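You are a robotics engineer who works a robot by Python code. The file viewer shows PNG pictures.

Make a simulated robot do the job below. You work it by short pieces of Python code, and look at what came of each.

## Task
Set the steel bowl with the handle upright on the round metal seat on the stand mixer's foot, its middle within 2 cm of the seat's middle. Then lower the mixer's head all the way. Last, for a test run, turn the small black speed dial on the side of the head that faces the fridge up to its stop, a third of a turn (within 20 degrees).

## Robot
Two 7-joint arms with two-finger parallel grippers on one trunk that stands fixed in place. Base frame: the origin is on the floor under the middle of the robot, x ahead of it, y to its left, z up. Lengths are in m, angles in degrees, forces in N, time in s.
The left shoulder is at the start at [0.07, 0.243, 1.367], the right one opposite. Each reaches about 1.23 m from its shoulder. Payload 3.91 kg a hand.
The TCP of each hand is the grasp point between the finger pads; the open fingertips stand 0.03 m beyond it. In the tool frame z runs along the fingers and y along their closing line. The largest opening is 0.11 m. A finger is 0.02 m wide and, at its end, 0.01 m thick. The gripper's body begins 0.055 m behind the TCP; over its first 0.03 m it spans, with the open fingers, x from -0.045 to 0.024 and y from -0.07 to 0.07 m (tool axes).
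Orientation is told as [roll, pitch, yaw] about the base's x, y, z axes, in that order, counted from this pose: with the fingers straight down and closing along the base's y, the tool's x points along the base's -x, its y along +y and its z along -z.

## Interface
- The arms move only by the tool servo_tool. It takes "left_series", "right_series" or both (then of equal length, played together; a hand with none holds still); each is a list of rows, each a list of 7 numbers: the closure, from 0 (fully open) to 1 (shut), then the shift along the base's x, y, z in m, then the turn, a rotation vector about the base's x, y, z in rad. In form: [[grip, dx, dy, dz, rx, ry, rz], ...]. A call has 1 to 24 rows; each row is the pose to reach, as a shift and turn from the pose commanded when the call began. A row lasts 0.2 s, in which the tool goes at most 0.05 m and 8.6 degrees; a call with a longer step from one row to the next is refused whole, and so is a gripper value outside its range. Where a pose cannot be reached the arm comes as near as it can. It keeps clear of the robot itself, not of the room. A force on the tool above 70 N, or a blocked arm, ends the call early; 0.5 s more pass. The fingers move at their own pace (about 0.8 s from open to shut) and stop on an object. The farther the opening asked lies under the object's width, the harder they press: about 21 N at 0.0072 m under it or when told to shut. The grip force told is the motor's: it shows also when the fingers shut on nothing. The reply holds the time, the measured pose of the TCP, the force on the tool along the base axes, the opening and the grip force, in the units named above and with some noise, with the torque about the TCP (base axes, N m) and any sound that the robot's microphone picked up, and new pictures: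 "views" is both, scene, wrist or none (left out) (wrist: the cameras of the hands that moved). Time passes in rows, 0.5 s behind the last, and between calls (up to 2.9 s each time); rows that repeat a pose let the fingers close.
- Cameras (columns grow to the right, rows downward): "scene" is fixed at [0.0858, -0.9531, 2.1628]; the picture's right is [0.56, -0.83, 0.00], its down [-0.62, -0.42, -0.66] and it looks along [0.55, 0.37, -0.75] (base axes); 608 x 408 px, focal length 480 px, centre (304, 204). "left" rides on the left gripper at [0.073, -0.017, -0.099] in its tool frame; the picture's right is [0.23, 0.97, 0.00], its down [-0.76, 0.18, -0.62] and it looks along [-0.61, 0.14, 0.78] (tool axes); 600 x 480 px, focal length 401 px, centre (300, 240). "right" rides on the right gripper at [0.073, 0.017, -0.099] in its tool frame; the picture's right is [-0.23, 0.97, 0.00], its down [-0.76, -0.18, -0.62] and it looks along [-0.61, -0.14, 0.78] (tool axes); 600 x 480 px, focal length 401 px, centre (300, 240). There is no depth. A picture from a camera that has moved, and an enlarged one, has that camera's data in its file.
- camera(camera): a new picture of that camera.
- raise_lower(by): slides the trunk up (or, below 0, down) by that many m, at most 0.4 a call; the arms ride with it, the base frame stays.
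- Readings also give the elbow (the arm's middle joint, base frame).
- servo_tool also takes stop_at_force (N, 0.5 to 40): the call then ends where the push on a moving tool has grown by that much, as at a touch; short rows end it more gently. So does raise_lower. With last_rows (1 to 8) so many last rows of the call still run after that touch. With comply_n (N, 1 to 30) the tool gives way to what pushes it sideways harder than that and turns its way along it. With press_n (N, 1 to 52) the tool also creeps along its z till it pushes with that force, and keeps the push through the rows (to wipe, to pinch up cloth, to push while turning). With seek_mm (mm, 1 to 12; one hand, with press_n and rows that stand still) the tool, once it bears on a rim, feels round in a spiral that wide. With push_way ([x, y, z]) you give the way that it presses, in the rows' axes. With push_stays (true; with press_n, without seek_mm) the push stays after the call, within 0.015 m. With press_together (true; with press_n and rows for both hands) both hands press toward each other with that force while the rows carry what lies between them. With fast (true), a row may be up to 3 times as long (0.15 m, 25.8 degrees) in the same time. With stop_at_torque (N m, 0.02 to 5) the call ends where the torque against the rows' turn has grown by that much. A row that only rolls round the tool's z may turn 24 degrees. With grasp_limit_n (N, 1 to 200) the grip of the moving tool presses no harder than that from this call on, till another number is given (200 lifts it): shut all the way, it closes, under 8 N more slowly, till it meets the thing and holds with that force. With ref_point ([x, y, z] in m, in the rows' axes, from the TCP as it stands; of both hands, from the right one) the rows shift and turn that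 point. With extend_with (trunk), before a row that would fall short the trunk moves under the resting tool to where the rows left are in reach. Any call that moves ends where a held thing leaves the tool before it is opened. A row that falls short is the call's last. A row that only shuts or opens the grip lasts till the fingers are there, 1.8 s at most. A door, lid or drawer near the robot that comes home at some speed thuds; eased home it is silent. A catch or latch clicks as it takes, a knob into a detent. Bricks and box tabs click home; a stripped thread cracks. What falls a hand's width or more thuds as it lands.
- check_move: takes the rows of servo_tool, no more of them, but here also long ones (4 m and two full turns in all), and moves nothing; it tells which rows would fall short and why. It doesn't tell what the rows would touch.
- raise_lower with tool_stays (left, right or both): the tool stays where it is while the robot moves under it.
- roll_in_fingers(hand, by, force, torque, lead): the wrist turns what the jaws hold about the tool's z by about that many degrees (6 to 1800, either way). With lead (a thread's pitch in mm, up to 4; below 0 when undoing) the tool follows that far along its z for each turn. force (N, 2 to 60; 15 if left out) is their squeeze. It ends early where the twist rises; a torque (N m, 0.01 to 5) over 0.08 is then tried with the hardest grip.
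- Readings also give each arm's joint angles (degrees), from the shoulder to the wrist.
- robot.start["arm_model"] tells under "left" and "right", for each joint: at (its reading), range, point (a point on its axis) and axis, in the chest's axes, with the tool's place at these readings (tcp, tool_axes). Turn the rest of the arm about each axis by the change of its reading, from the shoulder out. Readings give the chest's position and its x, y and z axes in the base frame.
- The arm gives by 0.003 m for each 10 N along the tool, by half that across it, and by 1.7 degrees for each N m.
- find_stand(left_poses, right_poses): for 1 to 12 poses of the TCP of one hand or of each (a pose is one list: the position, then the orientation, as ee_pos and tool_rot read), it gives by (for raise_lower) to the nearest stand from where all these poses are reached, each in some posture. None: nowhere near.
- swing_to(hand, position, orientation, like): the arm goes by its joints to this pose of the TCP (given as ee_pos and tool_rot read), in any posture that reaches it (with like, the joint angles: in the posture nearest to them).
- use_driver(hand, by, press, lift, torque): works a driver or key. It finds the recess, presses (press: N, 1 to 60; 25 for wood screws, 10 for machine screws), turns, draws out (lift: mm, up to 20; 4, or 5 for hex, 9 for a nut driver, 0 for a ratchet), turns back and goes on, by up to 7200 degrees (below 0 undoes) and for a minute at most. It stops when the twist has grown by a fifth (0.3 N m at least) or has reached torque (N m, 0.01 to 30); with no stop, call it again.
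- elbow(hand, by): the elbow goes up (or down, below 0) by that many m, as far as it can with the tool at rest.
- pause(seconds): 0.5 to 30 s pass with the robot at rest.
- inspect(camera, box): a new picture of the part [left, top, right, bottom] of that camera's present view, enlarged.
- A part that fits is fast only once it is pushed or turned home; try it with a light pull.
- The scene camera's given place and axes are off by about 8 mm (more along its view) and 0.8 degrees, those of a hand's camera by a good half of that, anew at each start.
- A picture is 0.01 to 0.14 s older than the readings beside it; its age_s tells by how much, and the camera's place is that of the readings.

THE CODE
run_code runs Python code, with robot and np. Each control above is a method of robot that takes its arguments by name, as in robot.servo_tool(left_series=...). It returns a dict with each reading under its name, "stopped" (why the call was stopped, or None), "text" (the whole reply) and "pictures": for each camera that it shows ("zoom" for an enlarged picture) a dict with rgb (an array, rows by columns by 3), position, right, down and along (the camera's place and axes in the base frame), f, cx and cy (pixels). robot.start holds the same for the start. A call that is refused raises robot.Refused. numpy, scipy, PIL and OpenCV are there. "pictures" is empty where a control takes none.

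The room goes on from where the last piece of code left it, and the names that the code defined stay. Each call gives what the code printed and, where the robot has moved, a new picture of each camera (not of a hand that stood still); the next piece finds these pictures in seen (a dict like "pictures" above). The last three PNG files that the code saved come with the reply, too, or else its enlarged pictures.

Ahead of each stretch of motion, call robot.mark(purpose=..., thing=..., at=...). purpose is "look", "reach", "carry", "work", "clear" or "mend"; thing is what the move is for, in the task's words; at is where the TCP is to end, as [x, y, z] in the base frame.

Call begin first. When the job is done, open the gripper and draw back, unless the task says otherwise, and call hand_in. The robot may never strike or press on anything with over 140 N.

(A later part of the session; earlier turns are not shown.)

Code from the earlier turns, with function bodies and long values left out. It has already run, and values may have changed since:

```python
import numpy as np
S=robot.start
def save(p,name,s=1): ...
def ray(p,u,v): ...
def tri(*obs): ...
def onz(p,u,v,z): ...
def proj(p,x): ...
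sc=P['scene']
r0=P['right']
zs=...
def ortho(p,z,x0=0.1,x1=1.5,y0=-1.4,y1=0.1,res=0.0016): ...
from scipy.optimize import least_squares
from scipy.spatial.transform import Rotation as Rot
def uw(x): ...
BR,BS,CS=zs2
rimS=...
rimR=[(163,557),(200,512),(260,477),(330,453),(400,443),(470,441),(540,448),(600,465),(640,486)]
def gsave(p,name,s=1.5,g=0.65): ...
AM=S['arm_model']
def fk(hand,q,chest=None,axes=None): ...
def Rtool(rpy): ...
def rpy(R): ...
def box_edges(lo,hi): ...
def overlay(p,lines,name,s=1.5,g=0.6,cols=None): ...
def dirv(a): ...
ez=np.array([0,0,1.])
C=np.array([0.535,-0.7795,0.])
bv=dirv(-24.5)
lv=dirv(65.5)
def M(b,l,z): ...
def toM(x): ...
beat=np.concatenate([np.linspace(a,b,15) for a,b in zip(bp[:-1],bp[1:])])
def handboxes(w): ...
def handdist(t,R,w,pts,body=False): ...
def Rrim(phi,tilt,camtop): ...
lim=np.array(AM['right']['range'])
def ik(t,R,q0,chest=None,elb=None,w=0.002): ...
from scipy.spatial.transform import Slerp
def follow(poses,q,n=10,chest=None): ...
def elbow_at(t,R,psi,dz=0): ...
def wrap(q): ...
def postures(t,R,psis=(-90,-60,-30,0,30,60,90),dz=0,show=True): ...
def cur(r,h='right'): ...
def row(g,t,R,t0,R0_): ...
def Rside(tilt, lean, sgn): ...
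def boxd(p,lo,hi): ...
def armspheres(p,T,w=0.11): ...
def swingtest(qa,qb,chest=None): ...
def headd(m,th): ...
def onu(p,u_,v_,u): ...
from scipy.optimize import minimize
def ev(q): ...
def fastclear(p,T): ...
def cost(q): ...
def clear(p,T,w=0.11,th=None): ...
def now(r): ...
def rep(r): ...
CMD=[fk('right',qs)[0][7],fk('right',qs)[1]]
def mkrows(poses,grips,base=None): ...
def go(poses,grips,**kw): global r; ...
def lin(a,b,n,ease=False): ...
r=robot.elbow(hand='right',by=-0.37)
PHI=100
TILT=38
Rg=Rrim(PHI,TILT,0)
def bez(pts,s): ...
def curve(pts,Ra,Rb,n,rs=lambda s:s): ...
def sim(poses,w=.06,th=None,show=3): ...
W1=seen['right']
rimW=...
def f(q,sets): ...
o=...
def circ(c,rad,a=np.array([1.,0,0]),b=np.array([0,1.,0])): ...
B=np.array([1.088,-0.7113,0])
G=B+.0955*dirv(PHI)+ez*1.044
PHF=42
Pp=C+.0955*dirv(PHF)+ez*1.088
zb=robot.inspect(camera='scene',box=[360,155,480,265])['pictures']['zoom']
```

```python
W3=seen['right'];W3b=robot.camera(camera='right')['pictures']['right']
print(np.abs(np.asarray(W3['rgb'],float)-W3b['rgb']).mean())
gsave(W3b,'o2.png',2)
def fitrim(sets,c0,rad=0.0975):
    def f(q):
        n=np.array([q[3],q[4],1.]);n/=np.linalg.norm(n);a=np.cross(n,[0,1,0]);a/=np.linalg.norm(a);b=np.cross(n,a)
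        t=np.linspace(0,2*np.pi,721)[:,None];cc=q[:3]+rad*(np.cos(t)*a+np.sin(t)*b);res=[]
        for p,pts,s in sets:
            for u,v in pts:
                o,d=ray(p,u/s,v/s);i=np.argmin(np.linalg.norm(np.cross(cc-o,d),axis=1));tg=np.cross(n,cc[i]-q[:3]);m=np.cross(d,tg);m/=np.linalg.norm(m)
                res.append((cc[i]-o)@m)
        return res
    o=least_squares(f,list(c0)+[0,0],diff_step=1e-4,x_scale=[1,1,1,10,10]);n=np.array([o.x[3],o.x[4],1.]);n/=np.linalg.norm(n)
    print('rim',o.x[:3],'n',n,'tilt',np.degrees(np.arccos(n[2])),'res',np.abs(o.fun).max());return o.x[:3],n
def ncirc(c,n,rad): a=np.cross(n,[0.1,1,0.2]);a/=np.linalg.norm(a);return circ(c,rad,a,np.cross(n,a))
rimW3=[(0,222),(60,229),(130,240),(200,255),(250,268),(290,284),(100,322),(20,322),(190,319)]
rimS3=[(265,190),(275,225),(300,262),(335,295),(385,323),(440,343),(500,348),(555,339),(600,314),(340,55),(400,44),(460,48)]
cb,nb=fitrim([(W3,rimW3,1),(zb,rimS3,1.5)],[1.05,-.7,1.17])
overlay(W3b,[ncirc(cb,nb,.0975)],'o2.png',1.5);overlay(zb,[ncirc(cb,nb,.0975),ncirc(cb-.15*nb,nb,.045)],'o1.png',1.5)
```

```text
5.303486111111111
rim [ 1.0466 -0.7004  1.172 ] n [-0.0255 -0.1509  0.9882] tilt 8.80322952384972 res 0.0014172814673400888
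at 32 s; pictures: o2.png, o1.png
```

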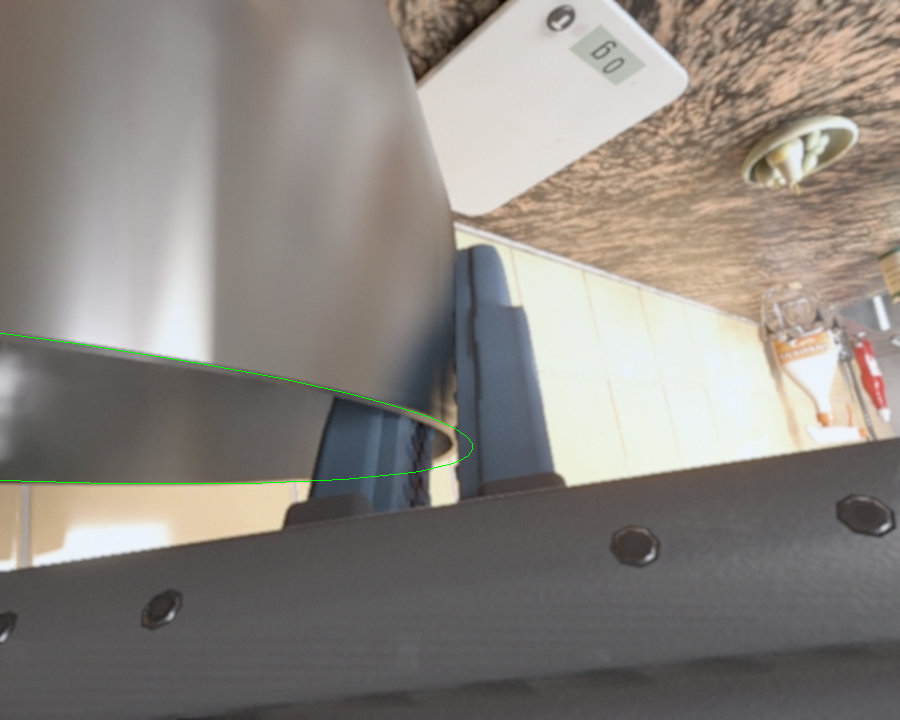

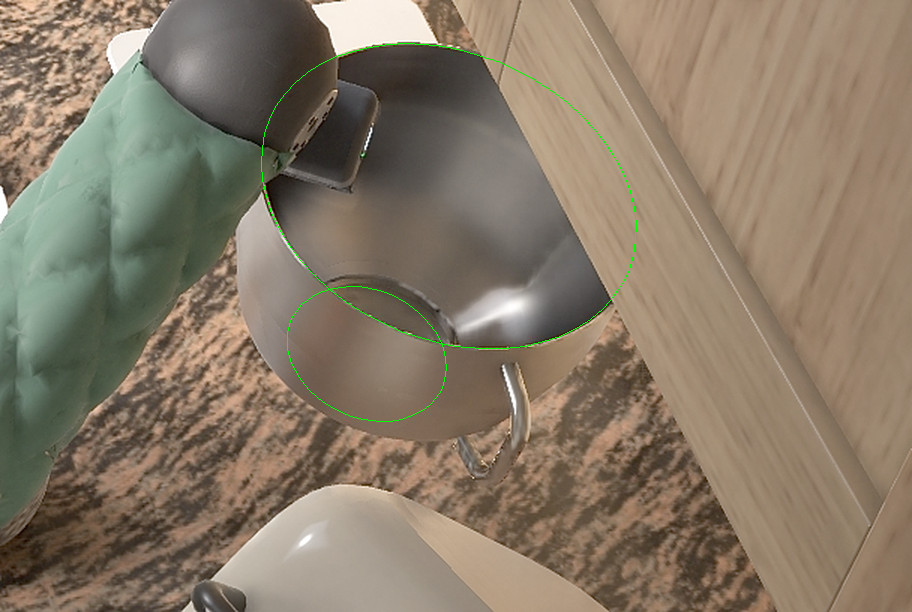

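```python
HB=0.158
def setgrip(cb,nb):
    global bot_t,n_t
    bot_t=CMD[1].T@(cb-HB*nb-CMD[0]);n_t=CMD[1].T@nb
setgrip(cb,nb)
def level(R):
    n=R@n_t;ax=np.cross(n,ez);return Rot.from_rotvec(ax/np.linalg.norm(ax)*np.arccos(n[2])).as_matrix()@R
Rz=lambda a:Rot.from_euler('z',a,degrees=True).as_matrix()
Rl=level(CMD[1]);b0=CMD[0]+CMD[1]@bot_t;print(toM(b0))
ctrl=[b0,M(.32,.27,1.07),M(.03,.29,1.06),M(-.04,.25,1.0),M(-.008,.035,.972)]
ss=np.linspace(0,1,400);pp=np.array([bez(ctrl,s) for s in ss]);al=np.r_[0,np.cumsum(np.linalg.norm(np.diff(pp,axis=0),axis=1))]
N=24;tt=np.linspace(0,1,N+1)[1:];ee=0.3*tt+0.7*(3*tt**2-2*tt**3)
sl=Slerp([0,1],Rot.from_matrix([CMD[1],Rl]));ps=[]
for e in ee:
    b=bez(ctrl,np.interp(e*al[-1],al,ss));R=Rz((PHF-PHI)*e)@sl(min(1,e*3)).as_matrix();ps.append((b-R@bot_t,R))
    print(toM(b),'mortar',round(np.hypot(b[0]-.885,b[1]+.494),3),'pestle',round(np.hypot(b[0]-.895,b[1]+.425),3),'jar',round(np.hypot(b[0]-.73,b[1]+.572),3),'beater',round(handdist(*ps[-1],.008,beat).min()-.005,3))
print(sim(ps,w=.008));print(robot.check_move(right_series=mkrows(ps,1))['text'])
```

```text
[0.4266 0.3075 1.0159]
[0.4179 0.3047 1.02  ] mortar 0.24 pestle 0.29 jar 0.328 beater 0.309
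[0.405  0.3013 1.025 ] mortar 0.23 pestle 0.282 jar 0.315 beater 0.302
[0.3882 0.2978 1.0302] mortar 0.216 pestle 0.271 jar 0.298 beater 0.295
[0.3677 0.2944 1.0353] mortar 0.201 pestle 0.258 jar 0.277 beater 0.288
[0.344  0.2913 1.0398] mortar 0.183 pestle 0.244 jar 0.254 beater 0.281
[0.3173 0.2883 1.0435] mortar 0.165 pestle 0.229 jar 0.227 beater 0.277
[0.2883 0.2855 1.0462] mortar 0.148 pestle 0.215 jar 0.198 beater 0.274
[0.2572 0.2826 1.0479] mortar 0.135 pestle 0.204 jar 0.166 beater 0.274
[0.2247 0.2794 1.0483] mortar 0.128 pestle 0.197 jar 0.134 beater 0.277
[0.191  0.2756 1.0475] mortar 0.13 pestle 0.197 jar 0.1 beater 0.267
[0.1568 0.2706 1.0452] mortar 0.141 pestle 0.203 jar 0.065 beater 0.258
[0.1227 0.264  1.0415] mortar 0.161 pestle 0.216 jar 0.032 beater 0.251
[0.0893 0.2547 1.0361] mortar 0.187 pestle 0.236 jar 0.015 beater 0.243
[0.0581 0.2418 1.0289] mortar 0.216 pestle 0.261 jar 0.043 beater 0.234
[0.0307 0.224  1.0202] mortar 0.248 pestle 0.29 jar 0.076 beater 0.218
[0.0095 0.2011 1.0107] mortar 0.279 pestle 0.32 jar 0.107 beater 0.196
[-0.0041  0.1746  1.0014] mortar 0.308 pestle 0.35 jar 0.135 beater 0.171
[-0.0113  0.1474  0.9935] mortar 0.333 pestle 0.377 jar 0.16 beater 0.145
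[-0.014   0.1212  0.9871] mortar 0.355 pestle 0.401 jar 0.182 beater 0.121
[-0.0141  0.0974  0.982 ] mortar 0.375 pestle 0.422 jar 0.202 beater 0.099
[-0.0129  0.0764  0.9782] mortar 0.392 pestle 0.44 jar 0.22 beater 0.08
[-0.0111  0.0587  0.9754] mortar 0.406 pestle 0.455 jar 0.235 beater 0.065
[-0.0094  0.0448  0.9733] mortar 0.417 pestle 0.467 jar 0.246 beater 0.053
[-0.008  0.035  0.972] mortar 0.424 pestle 0.476 jar 0.255 beater 0.044
0 [ 52.  32.  -4.  66.  37. -83. -17.] [ 0.4659 -0.5231  1.1099] {'fridge': 0.291, 'cab': 0.09, 'counter': 0.164, 'head': 0.114, 'mortar': 0.108}
3 [ 47.  33.  -4.  77.  33. -87.  -9.] [ 0.4393 -0.5319  1.0822] {'fridge': 0.272, 'cab': 0.099, 'counter': 0.147, 'head': 0.11, 'mortar': 0.09}
6 [ 41.  33.  -4.  90.  27. -94.   2.] [ 0.4054 -0.5379  1.049 ] {'fridge': 0.255, 'cab': 0.15, 'counter': 0.134, 'head': 0.117, 'mortar': 0.085}
9 [  35.   34.   -3.  103.   20. -103.   13.] [ 0.3693 -0.5395  1.0168] {'fridge': 0.241, 'cab': 0.226, 'counter': 0.134, 'head': 0.136, 'mortar': 0.082}
12 [  28.   33.   -1.  115.   15. -111.   22.] [ 0.3224 -0.5396  0.9825] {'fridge': 0.225, 'cab': 0.295, 'counter': 0.148, 'head': 0.155, 'mortar': 0.086}
15 [  19.   34.    5.  123.   12. -115.   28.] [ 0.256  -0.5486  0.954 ] {'fridge': 0.207, 'cab': 0.344, 'counter': 0.18, 'head': 0.159, 'mortar': 0.128}
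18 [  11.   36.   13.  124.   11. -114.   30.] [ 0.1992 -0.5638  0.945 ] {'fridge': 0.196, 'cab': 0.344, 'counter': 0.186, 'head': 0.117, 'mortar': 0.167}
21 [   8.   37.   19.  120.   10. -111.   30.] [ 0.1752 -0.5752  0.9476] {'fridge': 0.191, 'cab': 0.32, 'counter': 0.174, 'head': 0.062, 'mortar': 0.196}
23 [   8.   37.   21.  118.   10. -110.   30.] [ 0.1695 -0.5797  0.95  ] {'fridge': 0.184, 'cab': 0.308, 'counter': 0.171, 'head': 0.042, 'mortar': 0.204}
{'fridge': 0.184, 'cab': 0.09, 'counter': 0.132, 'head': 0.042, 'mortar': 0.078}
every row is in reach
at 32 s; pictures: scene
```

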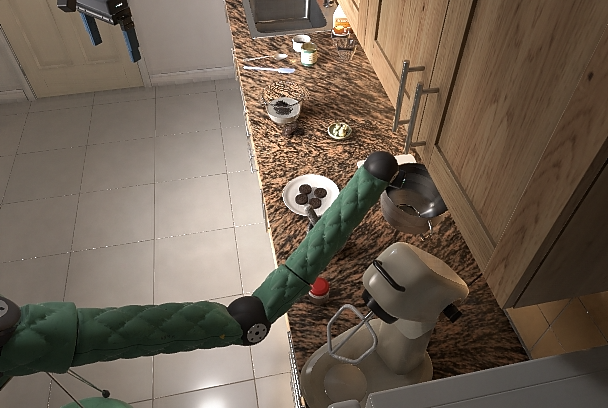

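```python
PHF=52
ctrl=[b0,M(.32,.26,1.065),M(.04,.26,1.045),M(-.035,.22,.995),M(-.006,.03,.972)]
pp=np.array([bez(ctrl,s) for s in ss]);al=np.r_[0,np.cumsum(np.linalg.norm(np.diff(pp,axis=0),axis=1))];ps=[]
for i,e in enumerate(ee):
    b=bez(ctrl,np.interp(e*al[-1],al,ss));R=Rz((PHF-PHI)*e**1.7)@sl(min(1,e*3)).as_matrix();ps.append((b-R@bot_t,R))
    if i%2:print(toM(b),'mortar',round(np.hypot(b[0]-.885,b[1]+.494),3),'jar',round(np.hypot(b[0]-.73,b[1]+.572),3),'col',round(float(boxd(toM(b),[.115,-.065,0],[.25,.065,2]))-.1,3),'beater',round(handdist(*ps[-1],.008,beat).min()-.005,3))
Rp=ps[-1][1];Pp=M(0,0,.949)-Rp@bot_t;print('final',Pp,handdist(Pp+.012*ez,Rp,.008,beat).min()-.005)
print(sim(ps,w=.008));ck=robot.check_move(right_series=mkrows(ps,1))['text'];print(ck)
if 'short' not in ck:
    robot.mark(purpose='carry',thing='steel bowl with the handle',at=Pp.tolist())
    go(ps,1)
    zb=robot.inspect(camera='scene',box=[260,280,420,408])['pictures']['zoom'];gsave(zb,'o1.png')
```

```text
[0.406  0.2997 1.0237] mortar 0.231 jar 0.316 col 0.182 beater 0.298
[0.3703 0.2899 1.0325] mortar 0.205 jar 0.28 col 0.155 beater 0.275
[0.3219 0.28   1.039 ] mortar 0.174 jar 0.231 col 0.127 beater 0.25
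[0.2642 0.2702 1.0419] mortar 0.149 jar 0.173 col 0.106 beater 0.233
[0.2007 0.2593 1.0405] mortar 0.146 jar 0.11 col 0.094 beater 0.226
[0.1351 0.2451 1.0344] mortar 0.173 jar 0.05 col 0.08 beater 0.211
[0.0724 0.2233 1.0234] mortar 0.222 jar 0.05 col 0.064 beater 0.199
[0.0215 0.1877 1.0078] mortar 0.281 jar 0.108 col 0.054 beater 0.174
[-0.0053  0.1386  0.9921] mortar 0.336 jar 0.163 col 0.041 beater 0.135
[-0.0111  0.0905  0.9812] mortar 0.379 jar 0.206 col 0.029 beater 0.091
[-0.009  0.053  0.975] mortar 0.409 jar 0.239 col 0.024 beater 0.057
[-0.006  0.03   0.972] mortar 0.428 jar 0.259 col 0.021 beater 0.036
final [ 0.5942 -0.7053  1.09  ] 0.011628502752017135
0 [ 52.  32.  -4.  66.  38. -83. -18.] [ 0.4651 -0.5243  1.1101] {'fridge': 0.289, 'cab': 0.091, 'counter': 0.164, 'head': 0.112, 'mortar': 0.108}
3 [ 47.  34.  -3.  77.  37. -87. -14.] [ 0.433  -0.5395  1.0821] {'fridge': 0.263, 'cab': 0.097, 'counter': 0.146, 'head': 0.1, 'mortar': 0.085}
6 [ 39.  35.  -2.  91.  34. -93.  -6.] [ 0.3873 -0.5546  1.0469] {'fridge': 0.234, 'cab': 0.145, 'counter': 0.134, 'head': 0.094, 'mortar': 0.08}
9 [ 32.  36.   0. 105.  30. -99.   2.] [ 0.3372 -0.5637  1.013 ] {'fridge': 0.207, 'cab': 0.223, 'counter': 0.136, 'head': 0.105, 'mortar': 0.074}
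12 [  23.   36.    4.  117.   26. -105.   12.] [ 0.2828 -0.565   0.9798] {'fridge': 0.193, 'cab': 0.296, 'counter': 0.157, 'head': 0.125, 'mortar': 0.092}
15 [  14.   36.   10.  126.   22. -109.   18.] [ 0.2186 -0.5656  0.9525] {'fridge': 0.191, 'cab': 0.349, 'counter': 0.192, 'head': 0.14, 'mortar': 0.141}
18 [   7.   36.   18.  126.   19. -109.   21.] [ 0.1655 -0.5707  0.942 ] {'fridge': 0.198, 'cab': 0.354, 'counter': 0.185, 'head': 0.106, 'mortar': 0.18}
21 [   5.   37.   23.  123.   17. -107.   22.] [ 0.1474 -0.5773  0.9439] {'fridge': 0.19, 'cab': 0.334, 'counter': 0.174, 'head': 0.053, 'mortar': 0.213}
23 [   4.   37.   24.  121.   16. -107.   23.] [ 0.1448 -0.5807  0.9461] {'fridge': 0.182, 'cab': 0.322, 'counter': 0.171, 'head': 0.034, 'mortar': 0.219}
{'fridge': 0.182, 'cab': 0.09, 'counter': 0.133, 'head': 0.034, 'mortar': 0.073}
every row is in reach
stopped: None
time: 37.3
right_ee_pos: [0.6015, -0.675, 1.1133]
right_tool_rot: [-9.8, -35.3, -32.2]
right_ft_force: [0.8, 1.1, -5.3]
right_ft_torque: [0.43, -0.38, 0.03]
right_grip_width: 0.0083
right_finger_force: 21.2
right_joint angles: [4.5, 37.6, 24.0, 121.9, 16.4, -106.7, 23.6]
right_elbow: [0.138, -0.5821, 0.9507]
right joints allow a turn about the tool's z of: [340.0, -240.0]
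trunk travel left (down, up): [-0.809, 0.131]
chest position: [0.0104, -0.0064, 1.3625]
at 37 s; pictures: scene, right, o1.png
```

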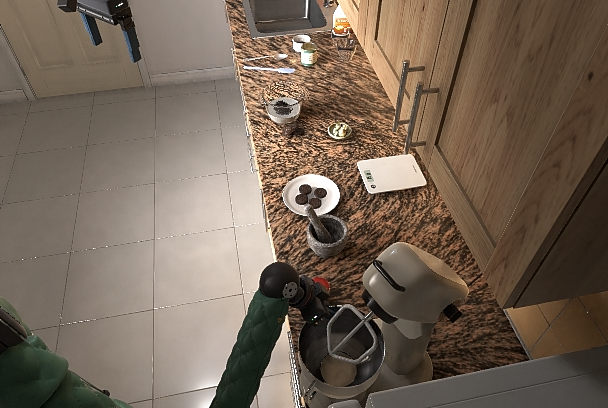

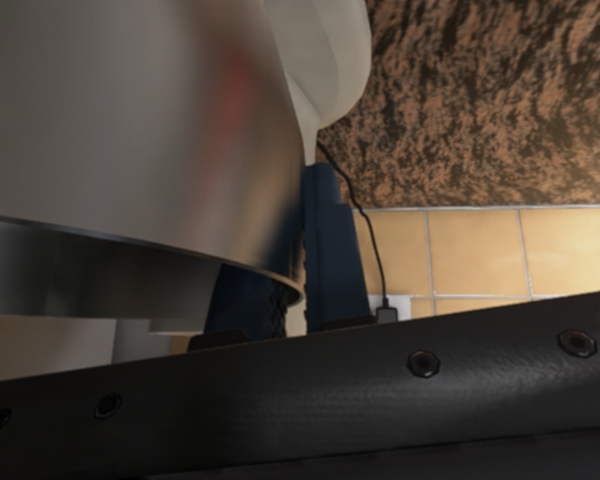

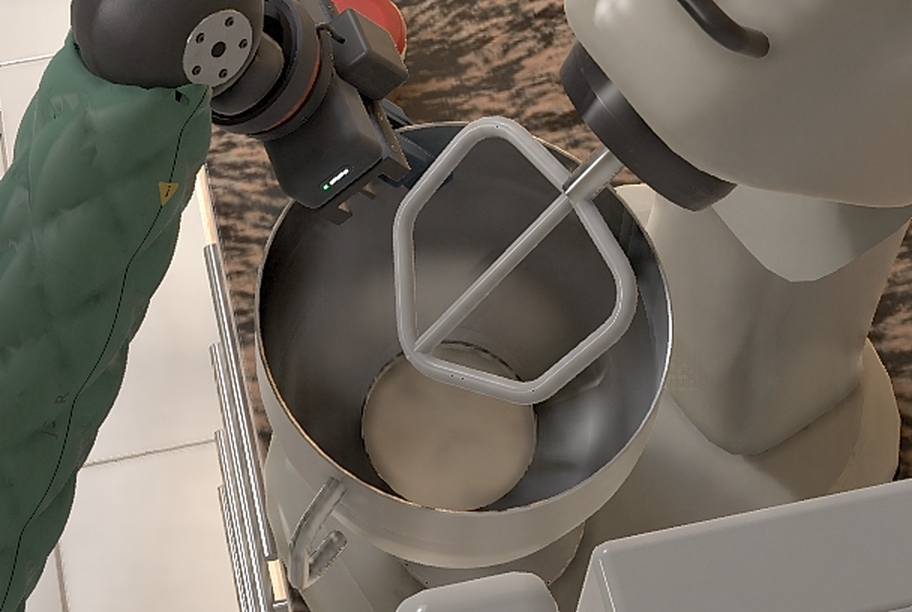

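```python
W4=seen['right']
rimW4=[(0,216),(60,225),(130,237),(200,253),(250,267),(100,318),(20,317),(190,317)]
rimS4=[(288,203),(263,260),(257,320),(270,380),(305,440),(360,485),(430,510),(500,513),(570,492),(630,445),(665,385),(673,320),(658,255),(625,203),(570,155),(440,123),(400,127)]
cb,nb=fitrim([(W4,rimW4,1),(zb,rimS4,1.5)],M(0,.03,1.13),0.0975);print(toM(cb),toM(cb-HB*nb))
cb2,nb2=fitrim([(W4,rimW4,1),(zb,rimS4,1.5)],M(0,.03,1.13),0.0995);print(toM(cb2),toM(cb2-HB*nb2))
for z in (.975,.985,.995):print(toM(onz(zb,449/1.5,427/1.5,z)))
print('seat from scene',[toM(onz(zs[2],433/1.5,477/1.5,z)) for z in (.94,.945,.95)])
overlay(zb,[ncirc(cb,nb,.0975),ncirc(cb-.15*nb,nb,.045),circ(M(0,0,.949),.055)],'o1.png',1.5,cols=['lime','lime','cyan'])
```

```text
rim [ 0.5403 -0.751   1.1296] n [-0.0382 -0.0016  0.9993] tilt 2.1888560000242268 res 0.0025391155978569603
[-0.007   0.0281  1.1296] [-0.0016  0.0308  0.9717]
rim [ 0.5403 -0.7511  1.1308] n [0.0013 0.0041 1.    ] tilt 0.24606398218196415 res 0.0009254030879672038
[-0.0069  0.0281  1.1308] [-0.0068  0.0274  0.9728]
[-0.0022  0.0323  0.975 ]
[-0.005   0.0291  0.985 ]
[-0.0078  0.026   0.995 ]
seat from scene [array([0.0017, 0.0013, 0.94  ]), array([ 0.0003, -0.0002,  0.945 ]), array([-0.001 , -0.0016,  0.95  ])]
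at 37 s; pictures: o1.png
```

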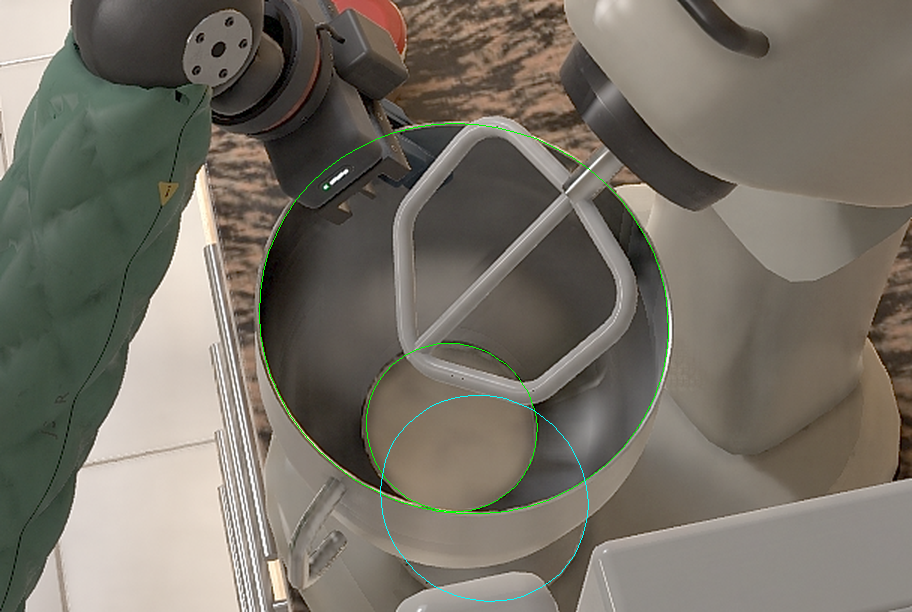

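```python
t,R=CMD;d=.005*bv-.028*lv
robot.mark(purpose='carry',thing='steel bowl with the handle',at=(t+d-.026*ez).tolist())
ps=[(t+d*a-ez*z,R) for a,z in [(.2,.004),(.4,.008),(.6,.011),(.8,.013),(.95,.015),(1,.017)]]+[(t+d-ez*z,R) for z in np.arange(.019,.040,.002)]
go(ps,1,stop_at_force=3.5)
zb=robot.inspect(camera='scene',box=[260,280,420,408])['pictures']['zoom'];gsave(zb,'o1.png')
```

```text
stopped: stopped in row 14 (right hand): the force on the tool changed by as much as was asked; the commanded pose now lies on the row's line, as far along as the tool got
time: 40.9
right_ee_pos: [0.5954, -0.7025, 1.0838]
right_tool_rot: [-10.3, -34.3, -32.0]
right_ft_force: [0.8, 0.1, -5.4]
right_ft_torque: [0.4, -0.41, 0.0]
right_grip_width: 0.0084
right_finger_force: 20.7
right_joint angles: [1.7, 37.1, 26.2, 119.4, 16.7, -103.1, 21.8]
right_elbow: [0.1156, -0.5821, 0.942]
right joints allow a turn about the tool's z of: [350.0, -240.0]
trunk travel left (down, up): [-0.809, 0.131]
chest position: [0.0103, -0.0066, 1.3624]
stopped in row 14 (right hand): the force on the tool changed by as much as was asked; the commanded pose now lies on the row's line, as far along as the tool got
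at 41 s; pictures: scene, right, o1.png
```

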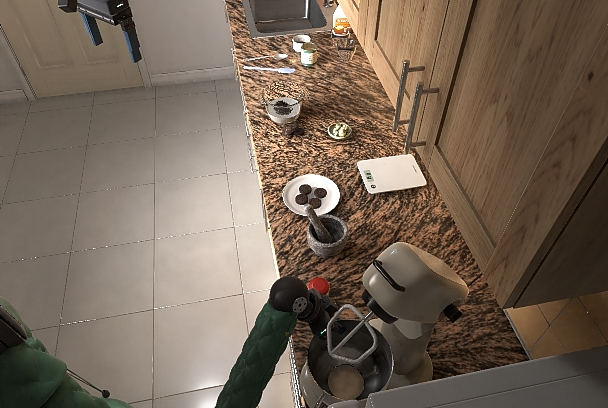

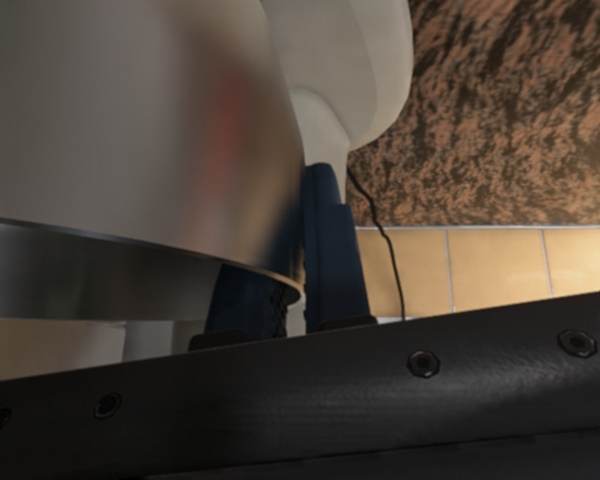

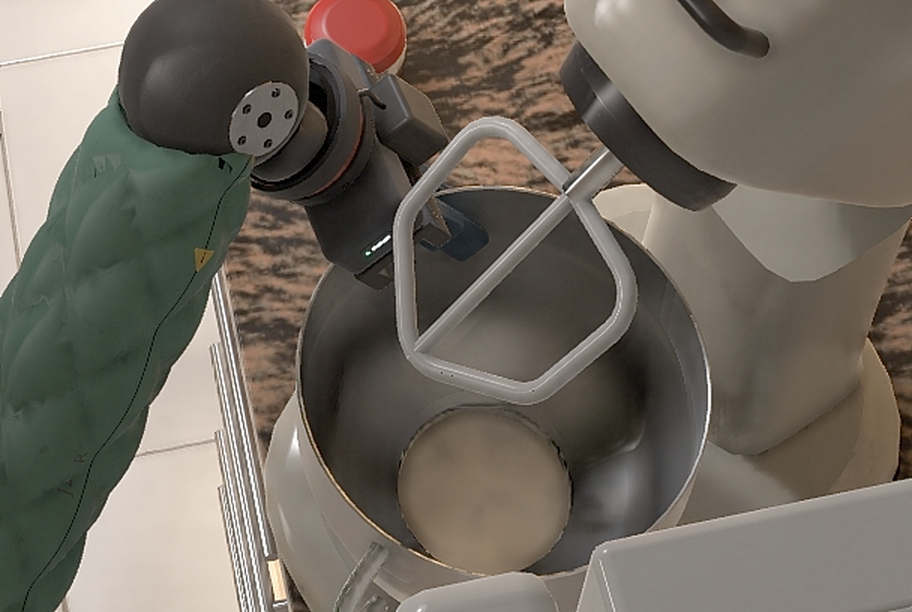

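```python
def onl(p,u,v,l):
    o,d=ray(p,u,v);return o+d*(l-(o-C)@lv)/(d@lv)
print('bowl bottom',toM(onz(zb,485/1.5,492/1.5,.95)))
for nm,a,b in (('bar',(350,185),(490,355)),('roots',(397,190),(550,370))):
    def f(q): return np.r_[proj(zs[1],M(q[0],q[1],q[2]))*1.5-a,proj(zs[1],M(q[0],-q[1],q[2]))*1.5-b]
    o=least_squares(f,[.06,.03,1.4]);print(nm,o.x,o.fun)
print('beater tip',toM(onl(zs[2],349/1.5,311/1.5,0)),'top',toM(onl(zs[2],535/1.5,117/1.5,0)))
for l in (-.055,-.06,-.065,-.07): print('plate',toM(onl(zs[0],493/1.5,344/1.5,l)))
print(CMD[0],toM(CMD[0]),CMD[1][:,2])
zh=robot.inspect(camera='scene',box=[340,230,490,350])['pictures']['zoom'];gsave(zh,'o1.png',2,.6)
zd0=robot.inspect(camera='scene',box=[430,292,475,328])['pictures']['zoom'];gsave(zd0,'o2.png',2,.45)
```

```text
bowl bottom [0.0011 0.001  0.95  ]
bar [0.0512 0.0318 1.4076] [-1.8416  1.5847  1.7689 -1.5222]
roots [0.0737 0.0348 1.3847] [-1.1134  0.9701  1.0667 -0.9294]
beater tip [-0.0571  0.      1.1852] top [0.0209 0.     1.2593]
plate [ 0.2248 -0.055   1.1992]
plate [ 0.215  -0.06    1.2159]
plate [ 0.2053 -0.065   1.2325]
plate [ 0.1956 -0.07    1.2492]
[ 0.5954 -0.7025  1.0838] [0.023  0.0951 1.0838] [ 0.3754 -0.4454 -0.8128]
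at 41 s; pictures: o1.png, o2.png
```

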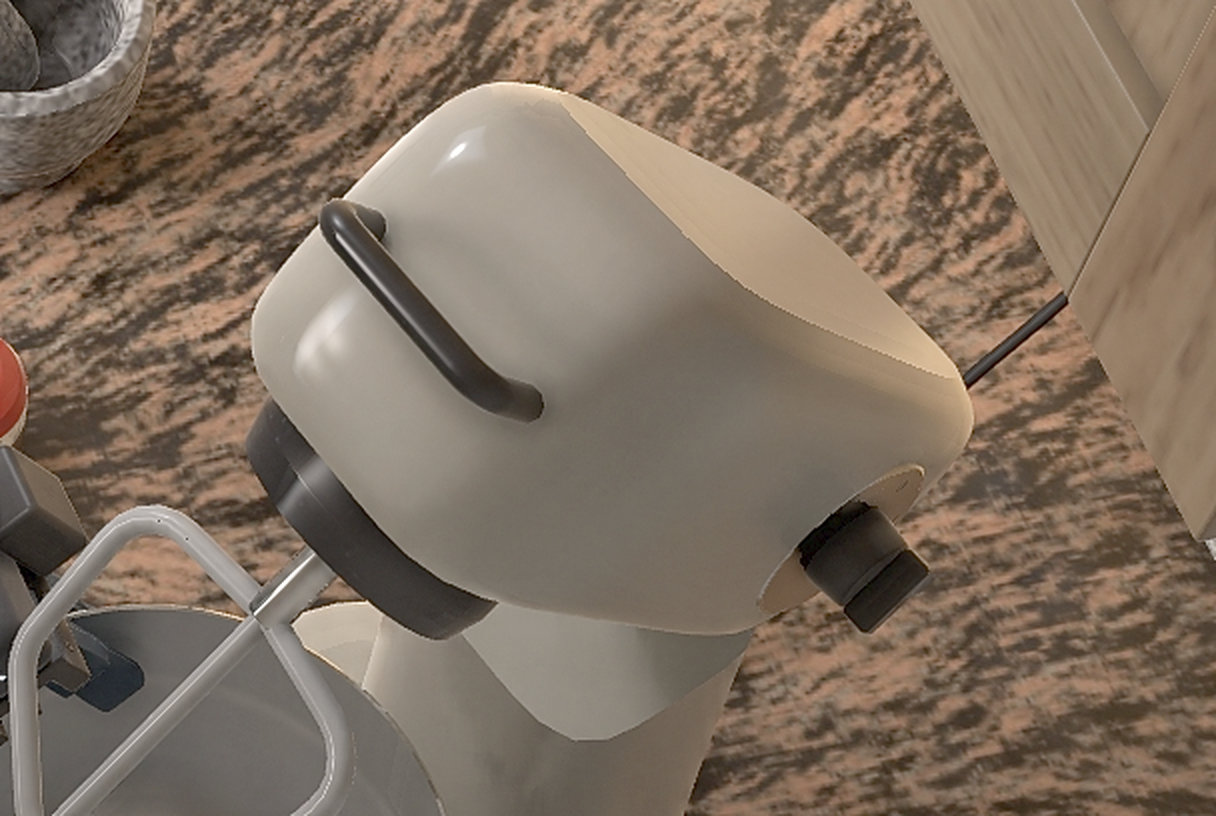

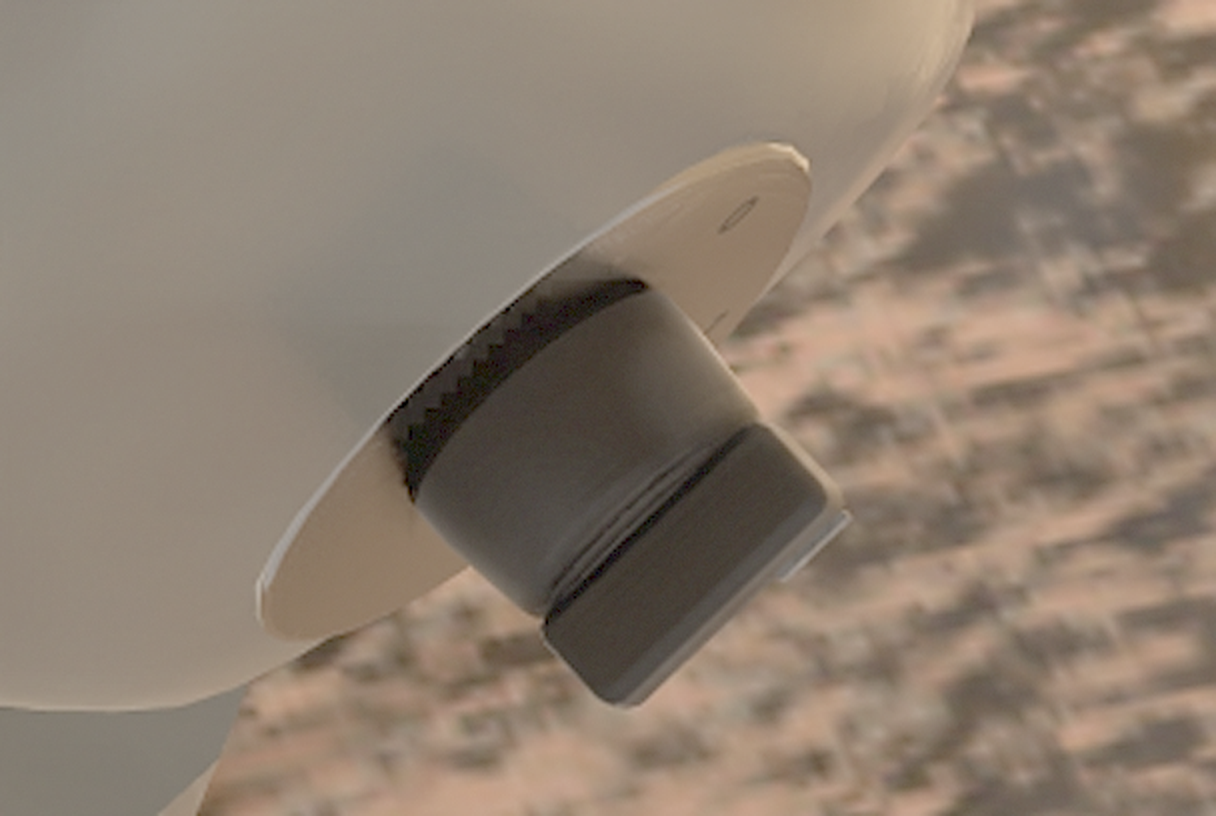

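```python
def handboxes(w):
    return [([-.024,-.053,-.108],[.024,.053,-.055]),([-.045,-.02,-.11],[0,.02,-.065]),([.058,0,-.125],[.094,.036,-.088]),([0,0,-.132],[.075,.025,-.115]),([-.034,-.034,-.17],[.034,.034,-.1]),
      ([-.012,w/2,-.07],[.012,w/2+.016,.0]),([-.012,-w/2-.016,-.07],[.012,-w/2,.0]),([-.01,w/2,0],[.01,w/2+.01,.03]),([-.01,-w/2-.01,0],[.01,-w/2,.03])]
def armspheres(p,T,w=0.11):
    fa=p[5]+(p[4]-p[5])/np.linalg.norm(p[4]-p[5])*0.45
    s=[(x,.06) for x in np.linspace(p[1],p[3],8)]+[(x,.054) for x in np.linspace(fa,p[5],16)[:-1]]+[(p[5],.05)]
    for lo,hi in handboxes(w):
        for e in box_edges(lo,hi):
            for x in np.linspace(e[0],e[1],3): s.append((T@x+p[7],0))
    return np.array([a for a,b in s]),np.array([b for a,b in s])
TH=46;HINGE=np.array([.21,1.165])
beat2=beat-.007*ez
bowl=np.concatenate([M(0,0,z)+rr*np.array([dirv(a) for a in np.arange(0,360,2.)]) for z in np.arange(1.04,1.103,.0062) for rr in (.096,.0995)])
def Rlean(phi,tilt,out):
    R=Rrim(phi,tilt,0);return Rot.from_rotvec(np.radians(out)*dirv(phi+90)).as_matrix()@R
t1=CMD[0]-.002*ez;R1=CMD[1]
def outpath(x): return lin((t1,R1),(t1+x[:3],Rot.from_rotvec(x[3:6]).as_matrix()@R1),8)
def outcl(x):
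    ps=outpath(x);return np.array([[handdist(t,R,.036,beat2).min()-.005,handdist(t,R,.036,bowl).min()] for t,R in ps])
def cost(x):
    c=outcl(x);t,R=outpath(x)[-1];tipz=min((t+R@[a,b,.03])[2] for a in (-.01,.01) for b in (-.028,.028))
    return -min(c[:,0].min(),.025)-1.5*min(c[:,1].min(),.010)+3*max(0,1.117-tipz)+.01*np.linalg.norm(x[3:])+.03*np.linalg.norm(x[:3])
x0=np.r_[-.06*R1[:,2],.2*dirv(142)]
o=minimize(cost,x0,method='Nelder-Mead',options=dict(maxfev=700,initial_simplex=x0+np.vstack([np.zeros(6),np.diag([.02,.02,.02,.15,.15,.15])])))
print(o.x,np.degrees(np.linalg.norm(o.x[3:])));print(outcl(o.x));xo=o.x.copy()
```

```text
[ 0.028  -0.0038  0.0763 -0.4744  0.3711 -0.0936] 34.92579156500343
[[0.024  0.01  ]
 [0.0302 0.0106]
 [0.0356 0.01  ]
 [0.0386 0.0104]
 [0.0396 0.0102]
 [0.0408 0.01  ]
 [0.0436 0.0152]
 [0.0474 0.0225]]
at 41 s; pictures: none, as the robot has not moved
```

```python
BAR=M(.0512,0,1.4076);Rh=Rside(55,0,-1);preH=BAR-.085*Rh[:,2]
def spl(pts,n,ease=.5):
    ss=np.linspace(0,1,120);pp=np.array([bez(pts,s) for s in ss]);al=np.r_[0,np.cumsum(np.linalg.norm(np.diff(pp,axis=0),axis=1))]
    tt=np.linspace(0,1,n+1)[1:];ee=(1-ease)*tt+ease*(3*tt**2-2*tt**3)
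    return np.stack([np.interp(ee*al[-1],al,pp[:,k]) for k in range(3)],1),ee,al[-1]
rvT=Rot.from_matrix(Rh@R1.T).as_rotvec()
def path2(x,n=22):
    pp,ee,L=spl([t1,t1+x[:3],t1+x[3:6],preH-.06*bv+.03*lv-.06*ez,preH],n)
    return [(p,Rot.from_rotvec(rvT*e+x[6:9]*e*(1-e)**3).as_matrix()@R1) for p,e in zip(pp,ee)],L
def cl2(ps): return np.array([[handdist(t,R,.036,beat2).min()-.005,handdist(t,R,.036,bowl[::2]).min()] for t,R in ps])
def cost(x):
    ps,L=path2(x,36);c=cl2(ps[:22]).min(0)
    return L+30*max(0,.022-c[0])+60*max(0,.009-c[1])+.02*np.linalg.norm(x[6:])**2
x0=np.r_[[0,.04,.12],[-.08,.14,.14],[-1,1,-1]]
o=minimize(cost,x0,method='Nelder-Mead',options=dict(maxfev=700,initial_simplex=x0+np.vstack([np.zeros(9),np.diag([.04]*6+[.6]*3)])))
ps,L=path2(o.x);print(o.x,L);print(np.c_[toM(np.array([p for p,R in ps])),cl2(ps)]);print(sim(ps,w=.04));psH=ps
```

```text
[-0.0192  0.055   0.1246 -0.0037  0.0603  0.157  -0.8879  0.3219 -0.1829] 0.41989123328419675
[[ 0.0199  0.0984  1.0916  0.0208  0.0089]
 [ 0.0162  0.1024  1.1036  0.0247  0.01  ]
 [ 0.0121  0.1069  1.1176  0.0276  0.0089]
 [ 0.0077  0.1116  1.1336  0.028   0.0151]
 [ 0.0031  0.116   1.1513  0.0302  0.0261]
 [-0.0017  0.1195  1.1707  0.0382  0.0412]
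 [-0.0067  0.121   1.1915  0.034   0.0589]
 [-0.0118  0.1199  1.2132  0.03    0.0768]
 [-0.017   0.116   1.2354  0.0227  0.0959]
 [-0.022   0.1096  1.2575  0.0202  0.1157]
 [-0.0268  0.1011  1.2793  0.0311  0.1361]
 [-0.0312  0.0913  1.3005  0.0467  0.1569]
 [-0.0349  0.0805  1.3211  0.0567  0.1776]
 [-0.0379  0.0693  1.3411  0.0685  0.1982]
 [-0.04    0.0579  1.3603  0.0834  0.2185]
 [-0.041   0.0467  1.3786  0.0986  0.2382]
 [-0.0407  0.036   1.3958  0.1124  0.257 ]
 [-0.0389  0.0261  1.4117  0.1245  0.2746]
 [-0.0357  0.0172  1.4261  0.1347  0.2905]
 [-0.0309  0.0098  1.4385  0.1437  0.3041]
 [-0.0249  0.004   1.4487  0.1512  0.3156]
 [-0.0184  0.      1.4564  0.1566  0.3247]]
0 [   2.   38.   25.  119.   16. -103.   21.] [ 0.1177 -0.5917  0.9495] {'fridge': 0.151, 'cab': 0.328, 'counter': 0.146, 'head': 0.016, 'mortar': 0.223}
3 [   0.   44.   22.  123.   15. -104.   15.] [ 0.1096 -0.6276  0.9816] {'fridge': 0.132, 'cab': 0.327, 'counter': 0.185, 'head': 0.017, 'mortar': 0.231}
6 [  -1.   50.   22.  128.   19. -104.    7.] [ 0.1031 -0.6672  1.0254] {'fridge': 0.107, 'cab': 0.303, 'counter': 0.207, 'head': 0.027, 'mortar': 0.248}
9 [  -3.   55.   29.  131.   27. -102.   -6.] [ 0.0892 -0.6986  1.0679] {'fridge': 0.087, 'cab': 0.275, 'counter': 0.241, 'head': 0.015, 'mortar': 0.295}
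12 [  -6.   58.   40.  131.   37. -100.  -23.] [ 0.0747 -0.7154  1.095 ] {'fridge': 0.077, 'cab': 0.239, 'counter': 0.273, 'head': 0.027, 'mortar': 0.357}
15 [ -7.  60.  49. 128.  46. -98. -41.] [ 0.0692 -0.7272  1.117 ] {'fridge': 0.062, 'cab': 0.207, 'counter': 0.298, 'head': 0.017, 'mortar': 0.418}
18 [ -6.  63.  54. 124.  53. -97. -57.] [ 0.0707 -0.7393  1.1424] {'fridge': 0.042, 'cab': 0.179, 'counter': 0.319, 'head': 0.04, 'mortar': 0.466}
21 [ -6.  66.  55. 119.  57. -94. -67.] [ 0.0748 -0.7501  1.1683] {'fridge': 0.022, 'cab': 0.155, 'counter': 0.331, 'head': 0.048, 'mortar': 0.492}
{'fridge': 0.022, 'cab': 0.155, 'counter': 0.146, 'head': 0.006, 'mortar': 0.223}
at 41 s; pictures: none, as the robot has not moved
```

```python
def rotH(x,a): # lower the head by a degrees
    h=M(HINGE[0],0,HINGE[1]);return h+Rot.from_rotvec(-np.radians(a)*lv).apply(np.array(x)-h)
RH=lambda a:Rot.from_rotvec(-np.radians(a)*lv).as_matrix()
print(toM(rotH(BAR,46)),toM(rotH(M(-.057,0,1.187),46)))
for tl,ln in ((55,-30),(60,-40)):
    Rh=Rside(tl,ln,-1);preH=BAR-.085*Rh[:,2];rvT=Rot.from_matrix(Rh@R1.T).as_rotvec();print(tl,ln,np.degrees(np.linalg.norm(rvT)))
    ps,L=path2(o.x);gH=BAR-.02*Rh[:,2]
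    print(cl2(ps).min(0),sim(ps+lin(ps[-1],(gH,Rh),3)+[(rotH(gH,a),RH(a*.8)@Rh) for a in np.linspace(0,46,9)[1:]],w=.04,show=4))
for tl in (15,25,55,85,100):
    R=Rside(tl,10,-1);t=M(.14,-.095,1.213)-.02*R[:,2]
    for psi,q,m in postures(t,R,(-90,-75,-60),show=False):
        if q[5]<0 and abs(q[2])<100: print('dial',tl,psi,np.round(q),clear(*fk('right',q),w=.03,th=0))
```

```text
[-0.0748  0.      1.2193] [0.0087 0.     0.9882]
55 -30 90.78896844591387
0 [   2.   39.   24.  119.   16. -103.   21.] [ 0.1197 -0.5929  0.9507] {'fridge': 0.15, 'cab': 0.327, 'counter': 0.145, 'head': 0.017, 'mortar': 0.222}
4 [   2.   47.   18.  123.   14. -109.   15.] [ 0.1224 -0.6479  1.0047] {'fridge': 0.115, 'cab': 0.32, 'counter': 0.185, 'head': 0.027, 'mortar': 0.235}
8 [   4.   57.   16.  128.   19. -115.    4.] [ 0.1301 -0.7045  1.0826] {'fridge': 0.068, 'cab': 0.284, 'counter': 0.216, 'head': 0.023, 'mortar': 0.269}
12 [   3.   67.   21.  130.   26. -116.  -12.] [ 0.1178 -0.7457  1.1623] {'fridge': 0.044, 'cab': 0.246, 'counter': 0.285, 'head': 0.035, 'mortar': 0.34}
16 [  -1.   72.   31.  129.   30. -113.  -32.] [ 0.1029 -0.7639  1.2118] {'fridge': 0.037, 'cab': 0.203, 'counter': 0.339, 'head': 0.02, 'mortar': 0.414}
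20 [  -2.   75.   36.  125.   31. -109.  -48.] [ 0.0982 -0.7723  1.2434] {'fridge': 0.03, 'cab': 0.169, 'counter': 0.369, 'head': 0.035, 'mortar': 0.462}
24 [  -4.   74.   35.  119.   28. -101.  -53.] [ 0.0939 -0.7699  1.2326] {'fridge': 0.015, 'cab': 0.113, 'counter': 0.36, 'head': 0.0, 'mortar': 0.452}
28 [-16.  52.  44. 134.   7. -88. -51.] [ 0.0158 -0.689   1.0586] {'fridge': 0.109, 'cab': 0.22, 'counter': 0.288, 'head': 0.025, 'mortar': 0.425}
32 [-23.  31.  41. 136. -19. -61. -40.] [-0.0729 -0.5468  0.9376] {'fridge': 0.129, 'cab': 0.321, 'counter': 0.253, 'head': 0.003, 'mortar': 0.395}
[0.0217 0.0087] {'fridge': 0.015, 'cab': 0.113, 'counter': 0.145, 'head': 0.0, 'mortar': 0.222}
60 -40 89.22782494464337
0 [   2.   39.   24.  119.   15. -104.   21.] [ 0.1201 -0.5931  0.9509] {'fridge': 0.15, 'cab': 0.327, 'counter': 0.145, 'head': 0.017, 'mortar': 0.222}
4 [   3.   47.   17.  123.   12. -111.   16.] [ 0.1261 -0.6487  1.0062] {'fridge': 0.114, 'cab': 0.321, 'counter': 0.183, 'head': 0.029, 'mortar': 0.232}
8 [   6.   58.   12.  127.   15. -118.    6.] [ 0.1396 -0.7055  1.0864] {'fridge': 0.064, 'cab': 0.288, 'counter': 0.211, 'head': 0.024, 'mortar': 0.266}
12 [   7.   68.   14.  129.   21. -120.   -7.] [ 0.1311 -0.7501  1.1773] {'fridge': 0.035, 'cab': 0.25, 'counter': 0.286, 'head': 0.04, 'mortar': 0.333}
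16 [   2.   75.   22.  129.   23. -117.  -25.] [ 0.1114 -0.7709  1.2409] {'fridge': 0.031, 'cab': 0.206, 'counter': 0.354, 'head': 0.016, 'mortar': 0.403}
20 [  -1.   78.   28.  126.   22. -112.  -41.] [ 0.104  -0.7774  1.2704] {'fridge': 0.026, 'cab': 0.17, 'counter': 0.386, 'head': 0.025, 'mortar': 0.448}
24 [  -4.   76.   29.  119.   18. -104.  -46.] [ 0.0983 -0.7737  1.2496] {'fridge': 0.015, 'cab': 0.113, 'counter': 0.368, 'head': 0.0, 'mortar': 0.434}
28 [-17.  56.  38. 133.  -6. -93. -42.] [ 0.0193 -0.7064  1.085 ] {'fridge': 0.103, 'cab': 0.22, 'counter': 0.289, 'head': 0.025, 'mortar': 0.407}
32 [-26.  40.  34. 135. -33. -74. -23.] [-0.0733 -0.6054  0.9863] {'fridge': 0.152, 'cab': 0.321, 'counter': 0.247, 'head': 0.002, 'mortar': 0.378}
[0.0221 0.0086] {'fridge': 0.015, 'cab': 0.113, 'counter': 0.145, 'head': 0.0, 'mortar': 0.222}
dial 15 -60 [  25.   58.   27.   79.   52. -113.  -90.] {'fridge': -0.009, 'cab': 0.021, 'counter': 0.203, 'head': -0.008, 'mortar': 0.423}
dial 25 -75 [  27.   48.   37.   85.   39. -112.  -99.] {'fridge': 0.024, 'cab': 0.054, 'counter': 0.15, 'head': -0.03, 'mortar': 0.422}
dial 25 -60 [  18.   56.   33.   85.   53. -105.  -91.] {'fridge': -0.016, 'cab': 0.054, 'counter': 0.198, 'head': -0.002, 'mortar': 0.422}
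dial 55 -90 [  24.   35.   51.   96.   37.  -92. -112.] {'fridge': 0.01, 'cab': 0.149, 'counter': 0.122, 'head': -0.028, 'mortar': 0.419}
dial 55 -75 [  14.   42.   47.   96.   46.  -84. -104.] {'fridge': 0.01, 'cab': 0.149, 'counter': 0.145, 'head': -0.01, 'mortar': 0.419}
dial 55 -60 [  3.  49.  45.  96.  55. -76. -96.] {'fridge': -0.021, 'cab': 0.149, 'counter': 0.196, 'head': 0.0, 'mortar': 0.419}
dial 85 -90 [  17.   28.   57.   99.   54.  -63. -127.] {'fridge': 0.008, 'cab': 0.199, 'counter': 0.114, 'head': -0.01, 'mortar': 0.417}
dial 85 -75 [   7.   34.   52.   99.   59.  -53. -119.] {'fridge': 0.004, 'cab': 0.199, 'counter': 0.132, 'head': 0.0, 'mortar': 0.418}
dial 85 -60 [  -4.   41.   48.   99.   64.  -42. -112.] {'fridge': -0.018, 'cab': 0.198, 'counter': 0.167, 'head': 0.0, 'mortar': 0.417}
dial 100 -90 [  15.   25.   57.   97.   70.  -49. -142.] {'fridge': 0.009, 'cab': 0.221, 'counter': 0.096, 'head': -0.007, 'mortar': 0.413}
dial 100 -75 [   5.   32.   52.   97.   76.  -38. -137.] {'fridge': 0.005, 'cab': 0.221, 'counter': 0.109, 'head': -0.001, 'mortar': 0.413}
dial 100 -60 [  -5.   39.   47.   97.   82.  -27. -133.] {'fridge': -0.015, 'cab': 0.22, 'counter': 0.137, 'head': 0.0, 'mortar': 0.413}
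at 41 s; pictures: none, as the robot has not moved
```

```python
# cabinet's lower front edge from an earlier hand picture and the scene picture
Rt=Rtool([-105.5,-57.3,106.9]);Rs=Rtool(S['right_tool_rot'])
def handcam(t,R):
    A=R@Rs.T;return dict(position=np.array(t)+A@(np.array(r0['position'])-S['right_ee_pos']),right=A@r0['right'],down=A@r0['down'],along=A@r0['along'],f=400.8,cx=300,cy=240)
hc=handcam([0.6606,-0.4617,1.2974],Rt)
for a in ((22,115),(271,75),(548,32)):
  for b in ((503,308),(350,25)):
    o1,d1=map(uw,ray(hc,*a));o2,d2=map(uw,ray(sc,*b));t=np.linalg.solve(np.stack([d1[1:],-d2[1:]],1),(o2-o1)[1:]);print(o1+d1*t[0],o2+d2*t[1])
m_=AM['right'];P_=np.array(m_['point']+[m_['tcp']]);A_=np.array(m_['axis']);A_/=np.linalg.norm(A_,axis=1)[:,None];T_=Rot.from_matrix(np.array(m_['tool_axes'])).as_matrix();at_=np.array(m_['at'])
def rod(a,t):
    K=np.array([[0,-a[2],a[1]],[a[2],0,-a[0]],[-a[1],a[0],0]]);return np.eye(3)+np.sin(t)*K+(1-np.cos(t))*K@K
CH=np.array(r['chest position'])+[.004,-.002,-.003];CA=np.array(r['chest axes'])
def fkj(q):
    pts=P_.copy();ax=A_.copy();T=T_.copy()
    for i in range(7):
        R=rod(ax[i],np.radians(q[i]-at_[i]));pts[i+1:]=(pts[i+1:]-pts[i])@R.T+pts[i];ax[i+1:]=ax[i+1:]@R.T;T=T@R.T
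    pts=pts@CA+CH;ax=ax@CA
    return pts,(T@CA).T,np.vstack([np.cross(ax,pts[7]-pts[:7]).T,ax.T]),ax
def step(q,t,R,lam=.03,it=6):
    for k in range(it):
        p,T,J,ax=fkj(q);e=np.r_[t-p[7],Rot.from_matrix(R@T.T).as_rotvec()];w=np.ones(7)
        for _ in range(3):
            Jw=J*w;dq=np.degrees(Jw.T@np.linalg.solve(Jw@Jw.T+lam**2*np.eye(6),e))
            bad=((q+dq<lim[:,0]+2)&(dq<0))|((q+dq>lim[:,1]-2)&(dq>0))
            if not bad.any():break
            w[bad]=0
        q=q+dq
    return q,np.linalg.norm(e)
def track(q,poses,sub=3):
    out=[];p,T,_,_=fkj(q);prev=(p[7],Rot.from_matrix(T).as_matrix());em=0
    for ps_ in poses:
        for t,R in lin(prev,ps_,sub): q,e=step(q,t,R,it=3)
        em=max(em,e);prev=ps_;out.append(q.copy())
    return np.array(out),em
def swivel(q,by):
    p,T,J,ax=fkj(q);t,R=p[7],T;z=p[3,2]+by;out=[q]
    for k in range(400):
        p,T,J,ax=fkj(q)
        n=np.linalg.svd(J)[2][-1];dz=np.cross(ax[:3],p[3]-p[:3])[:,2]@n[:3]
        if (z-p[3,2])*by<=0 or abs(dz)<.004:break
        qn,_=step(q+2*n*np.sign(dz*by),t,R,it=1)
        if (qn<lim[:,0]+2).any() or (qn>lim[:,1]-2).any():break
        q=qn;out.append(q)
    return np.array(out)
def mincl(Q,w=.04,th=None):
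    cs=[clear(*fkj(q)[:2],w=w,th=th) for q in Q];return {k:min(c[k] for c in cs) for k in cs[0]}
qn=np.array(r['right_joint angles']);xp=o.x.copy()
for tl in (25,35,45):
  for ln in (-15,-30,-45):
    Rh=Rside(tl,ln,-1);preH=BAR-.09*Rh[:,2]-.03*bv;rvT=Rot.from_matrix(Rh@R1.T).as_rotvec()
    ps,L=path2(xp);Q,e=track(qn,ps);Q2=swivel(Q[-1],.4)
    print(tl,ln,np.round(Q[-1]),'minq6',round(Q[:,5].min()),mincl(Q[::2])['fridge'],'->',np.round(Q2[-1]),fkj(Q2[-1])[0][3],mincl(Q2[::4])['fridge'],len(Q2))
```

```text
[0.1756 1.1206 1.4803] [-0.2963  1.1206  1.4803]
[0.1737 1.1144 1.4758] [0.6367 1.1144 1.4758]
[0.5031 1.1207 1.4801] [-0.2963  1.1207  1.4801]
[0.4956 1.1145 1.4756] [0.637  1.1145 1.4756]
[2.0729 1.1184 1.4842] [-0.2982  1.1184  1.4842]
[2.039  1.1122 1.4797] [0.6297 1.1122 1.4797]
25 -15 [ -63.   87.   99.  110.   71. -113.  -56.] minq6 -113 0.014 -> [ -63.   87.   99.  110.   71. -113.  -56.] [ 0.0824 -0.7882  1.3684] 0.014 1
25 -30 [ -62.   89.   88.  110.   57. -113.  -55.] minq6 -113 -0.003 -> [ -62.   89.   88.  110.   57. -113.  -55.] [ 0.1049 -0.7874  1.3726] -0.005 1
25 -45 [   6.  112.    4.  114.   67. -110.  -40.] minq6 -113 0.01 -> [  1. 144. -16. 114.  88. -76. -32.] [ 0.1036 -0.5723  1.792 ] 0.136 29
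35 -15 [ -15.   81.   56.  116.   62. -112.  -57.] minq6 -113 0.015 -> [ -63.   83.   98.  116.   67. -106.  -54.] [ 0.048  -0.7874  1.3505] 0.011 33
35 -30 [ -64.   87.   93.  118.   54. -113.  -50.] minq6 -113 0.021 -> [ -64.   87.   93.  118.   54. -113.  -50.] [ 0.0811 -0.7883  1.3639] 0.018 1
35 -45 [  13.  110.   -1.  119.   60. -108.  -33.] minq6 -113 0.014 -> [  4. 145. -18. 119.  80. -72. -21.] [ 0.0862 -0.5692  1.795 ] 0.125 30
45 -15 [  -4.   74.   49.  122.   52. -110.  -59.] minq6 -113 0.028 -> [-64.  79.  98. 122.  61. -98. -50.] [ 0.0102 -0.7835  1.3329] 0.024 41
45 -30 [ -35.   83.   67.  124.   46. -112.  -48.] minq6 -113 0.035 -> [ -64.   84.   94.  124.   49. -109.  -45.] [ 0.0565 -0.7879  1.3522] 0.032 21
45 -45 [  18.  112.   -9.  123.   55. -103.  -24.] minq6 -113 0.016 -> [  5. 144. -20. 123.  71. -71.  -8.] [ 0.0729 -0.5734  1.792 ] 0.132 28
at 41 s; pictures: none, as the robot has not moved
```

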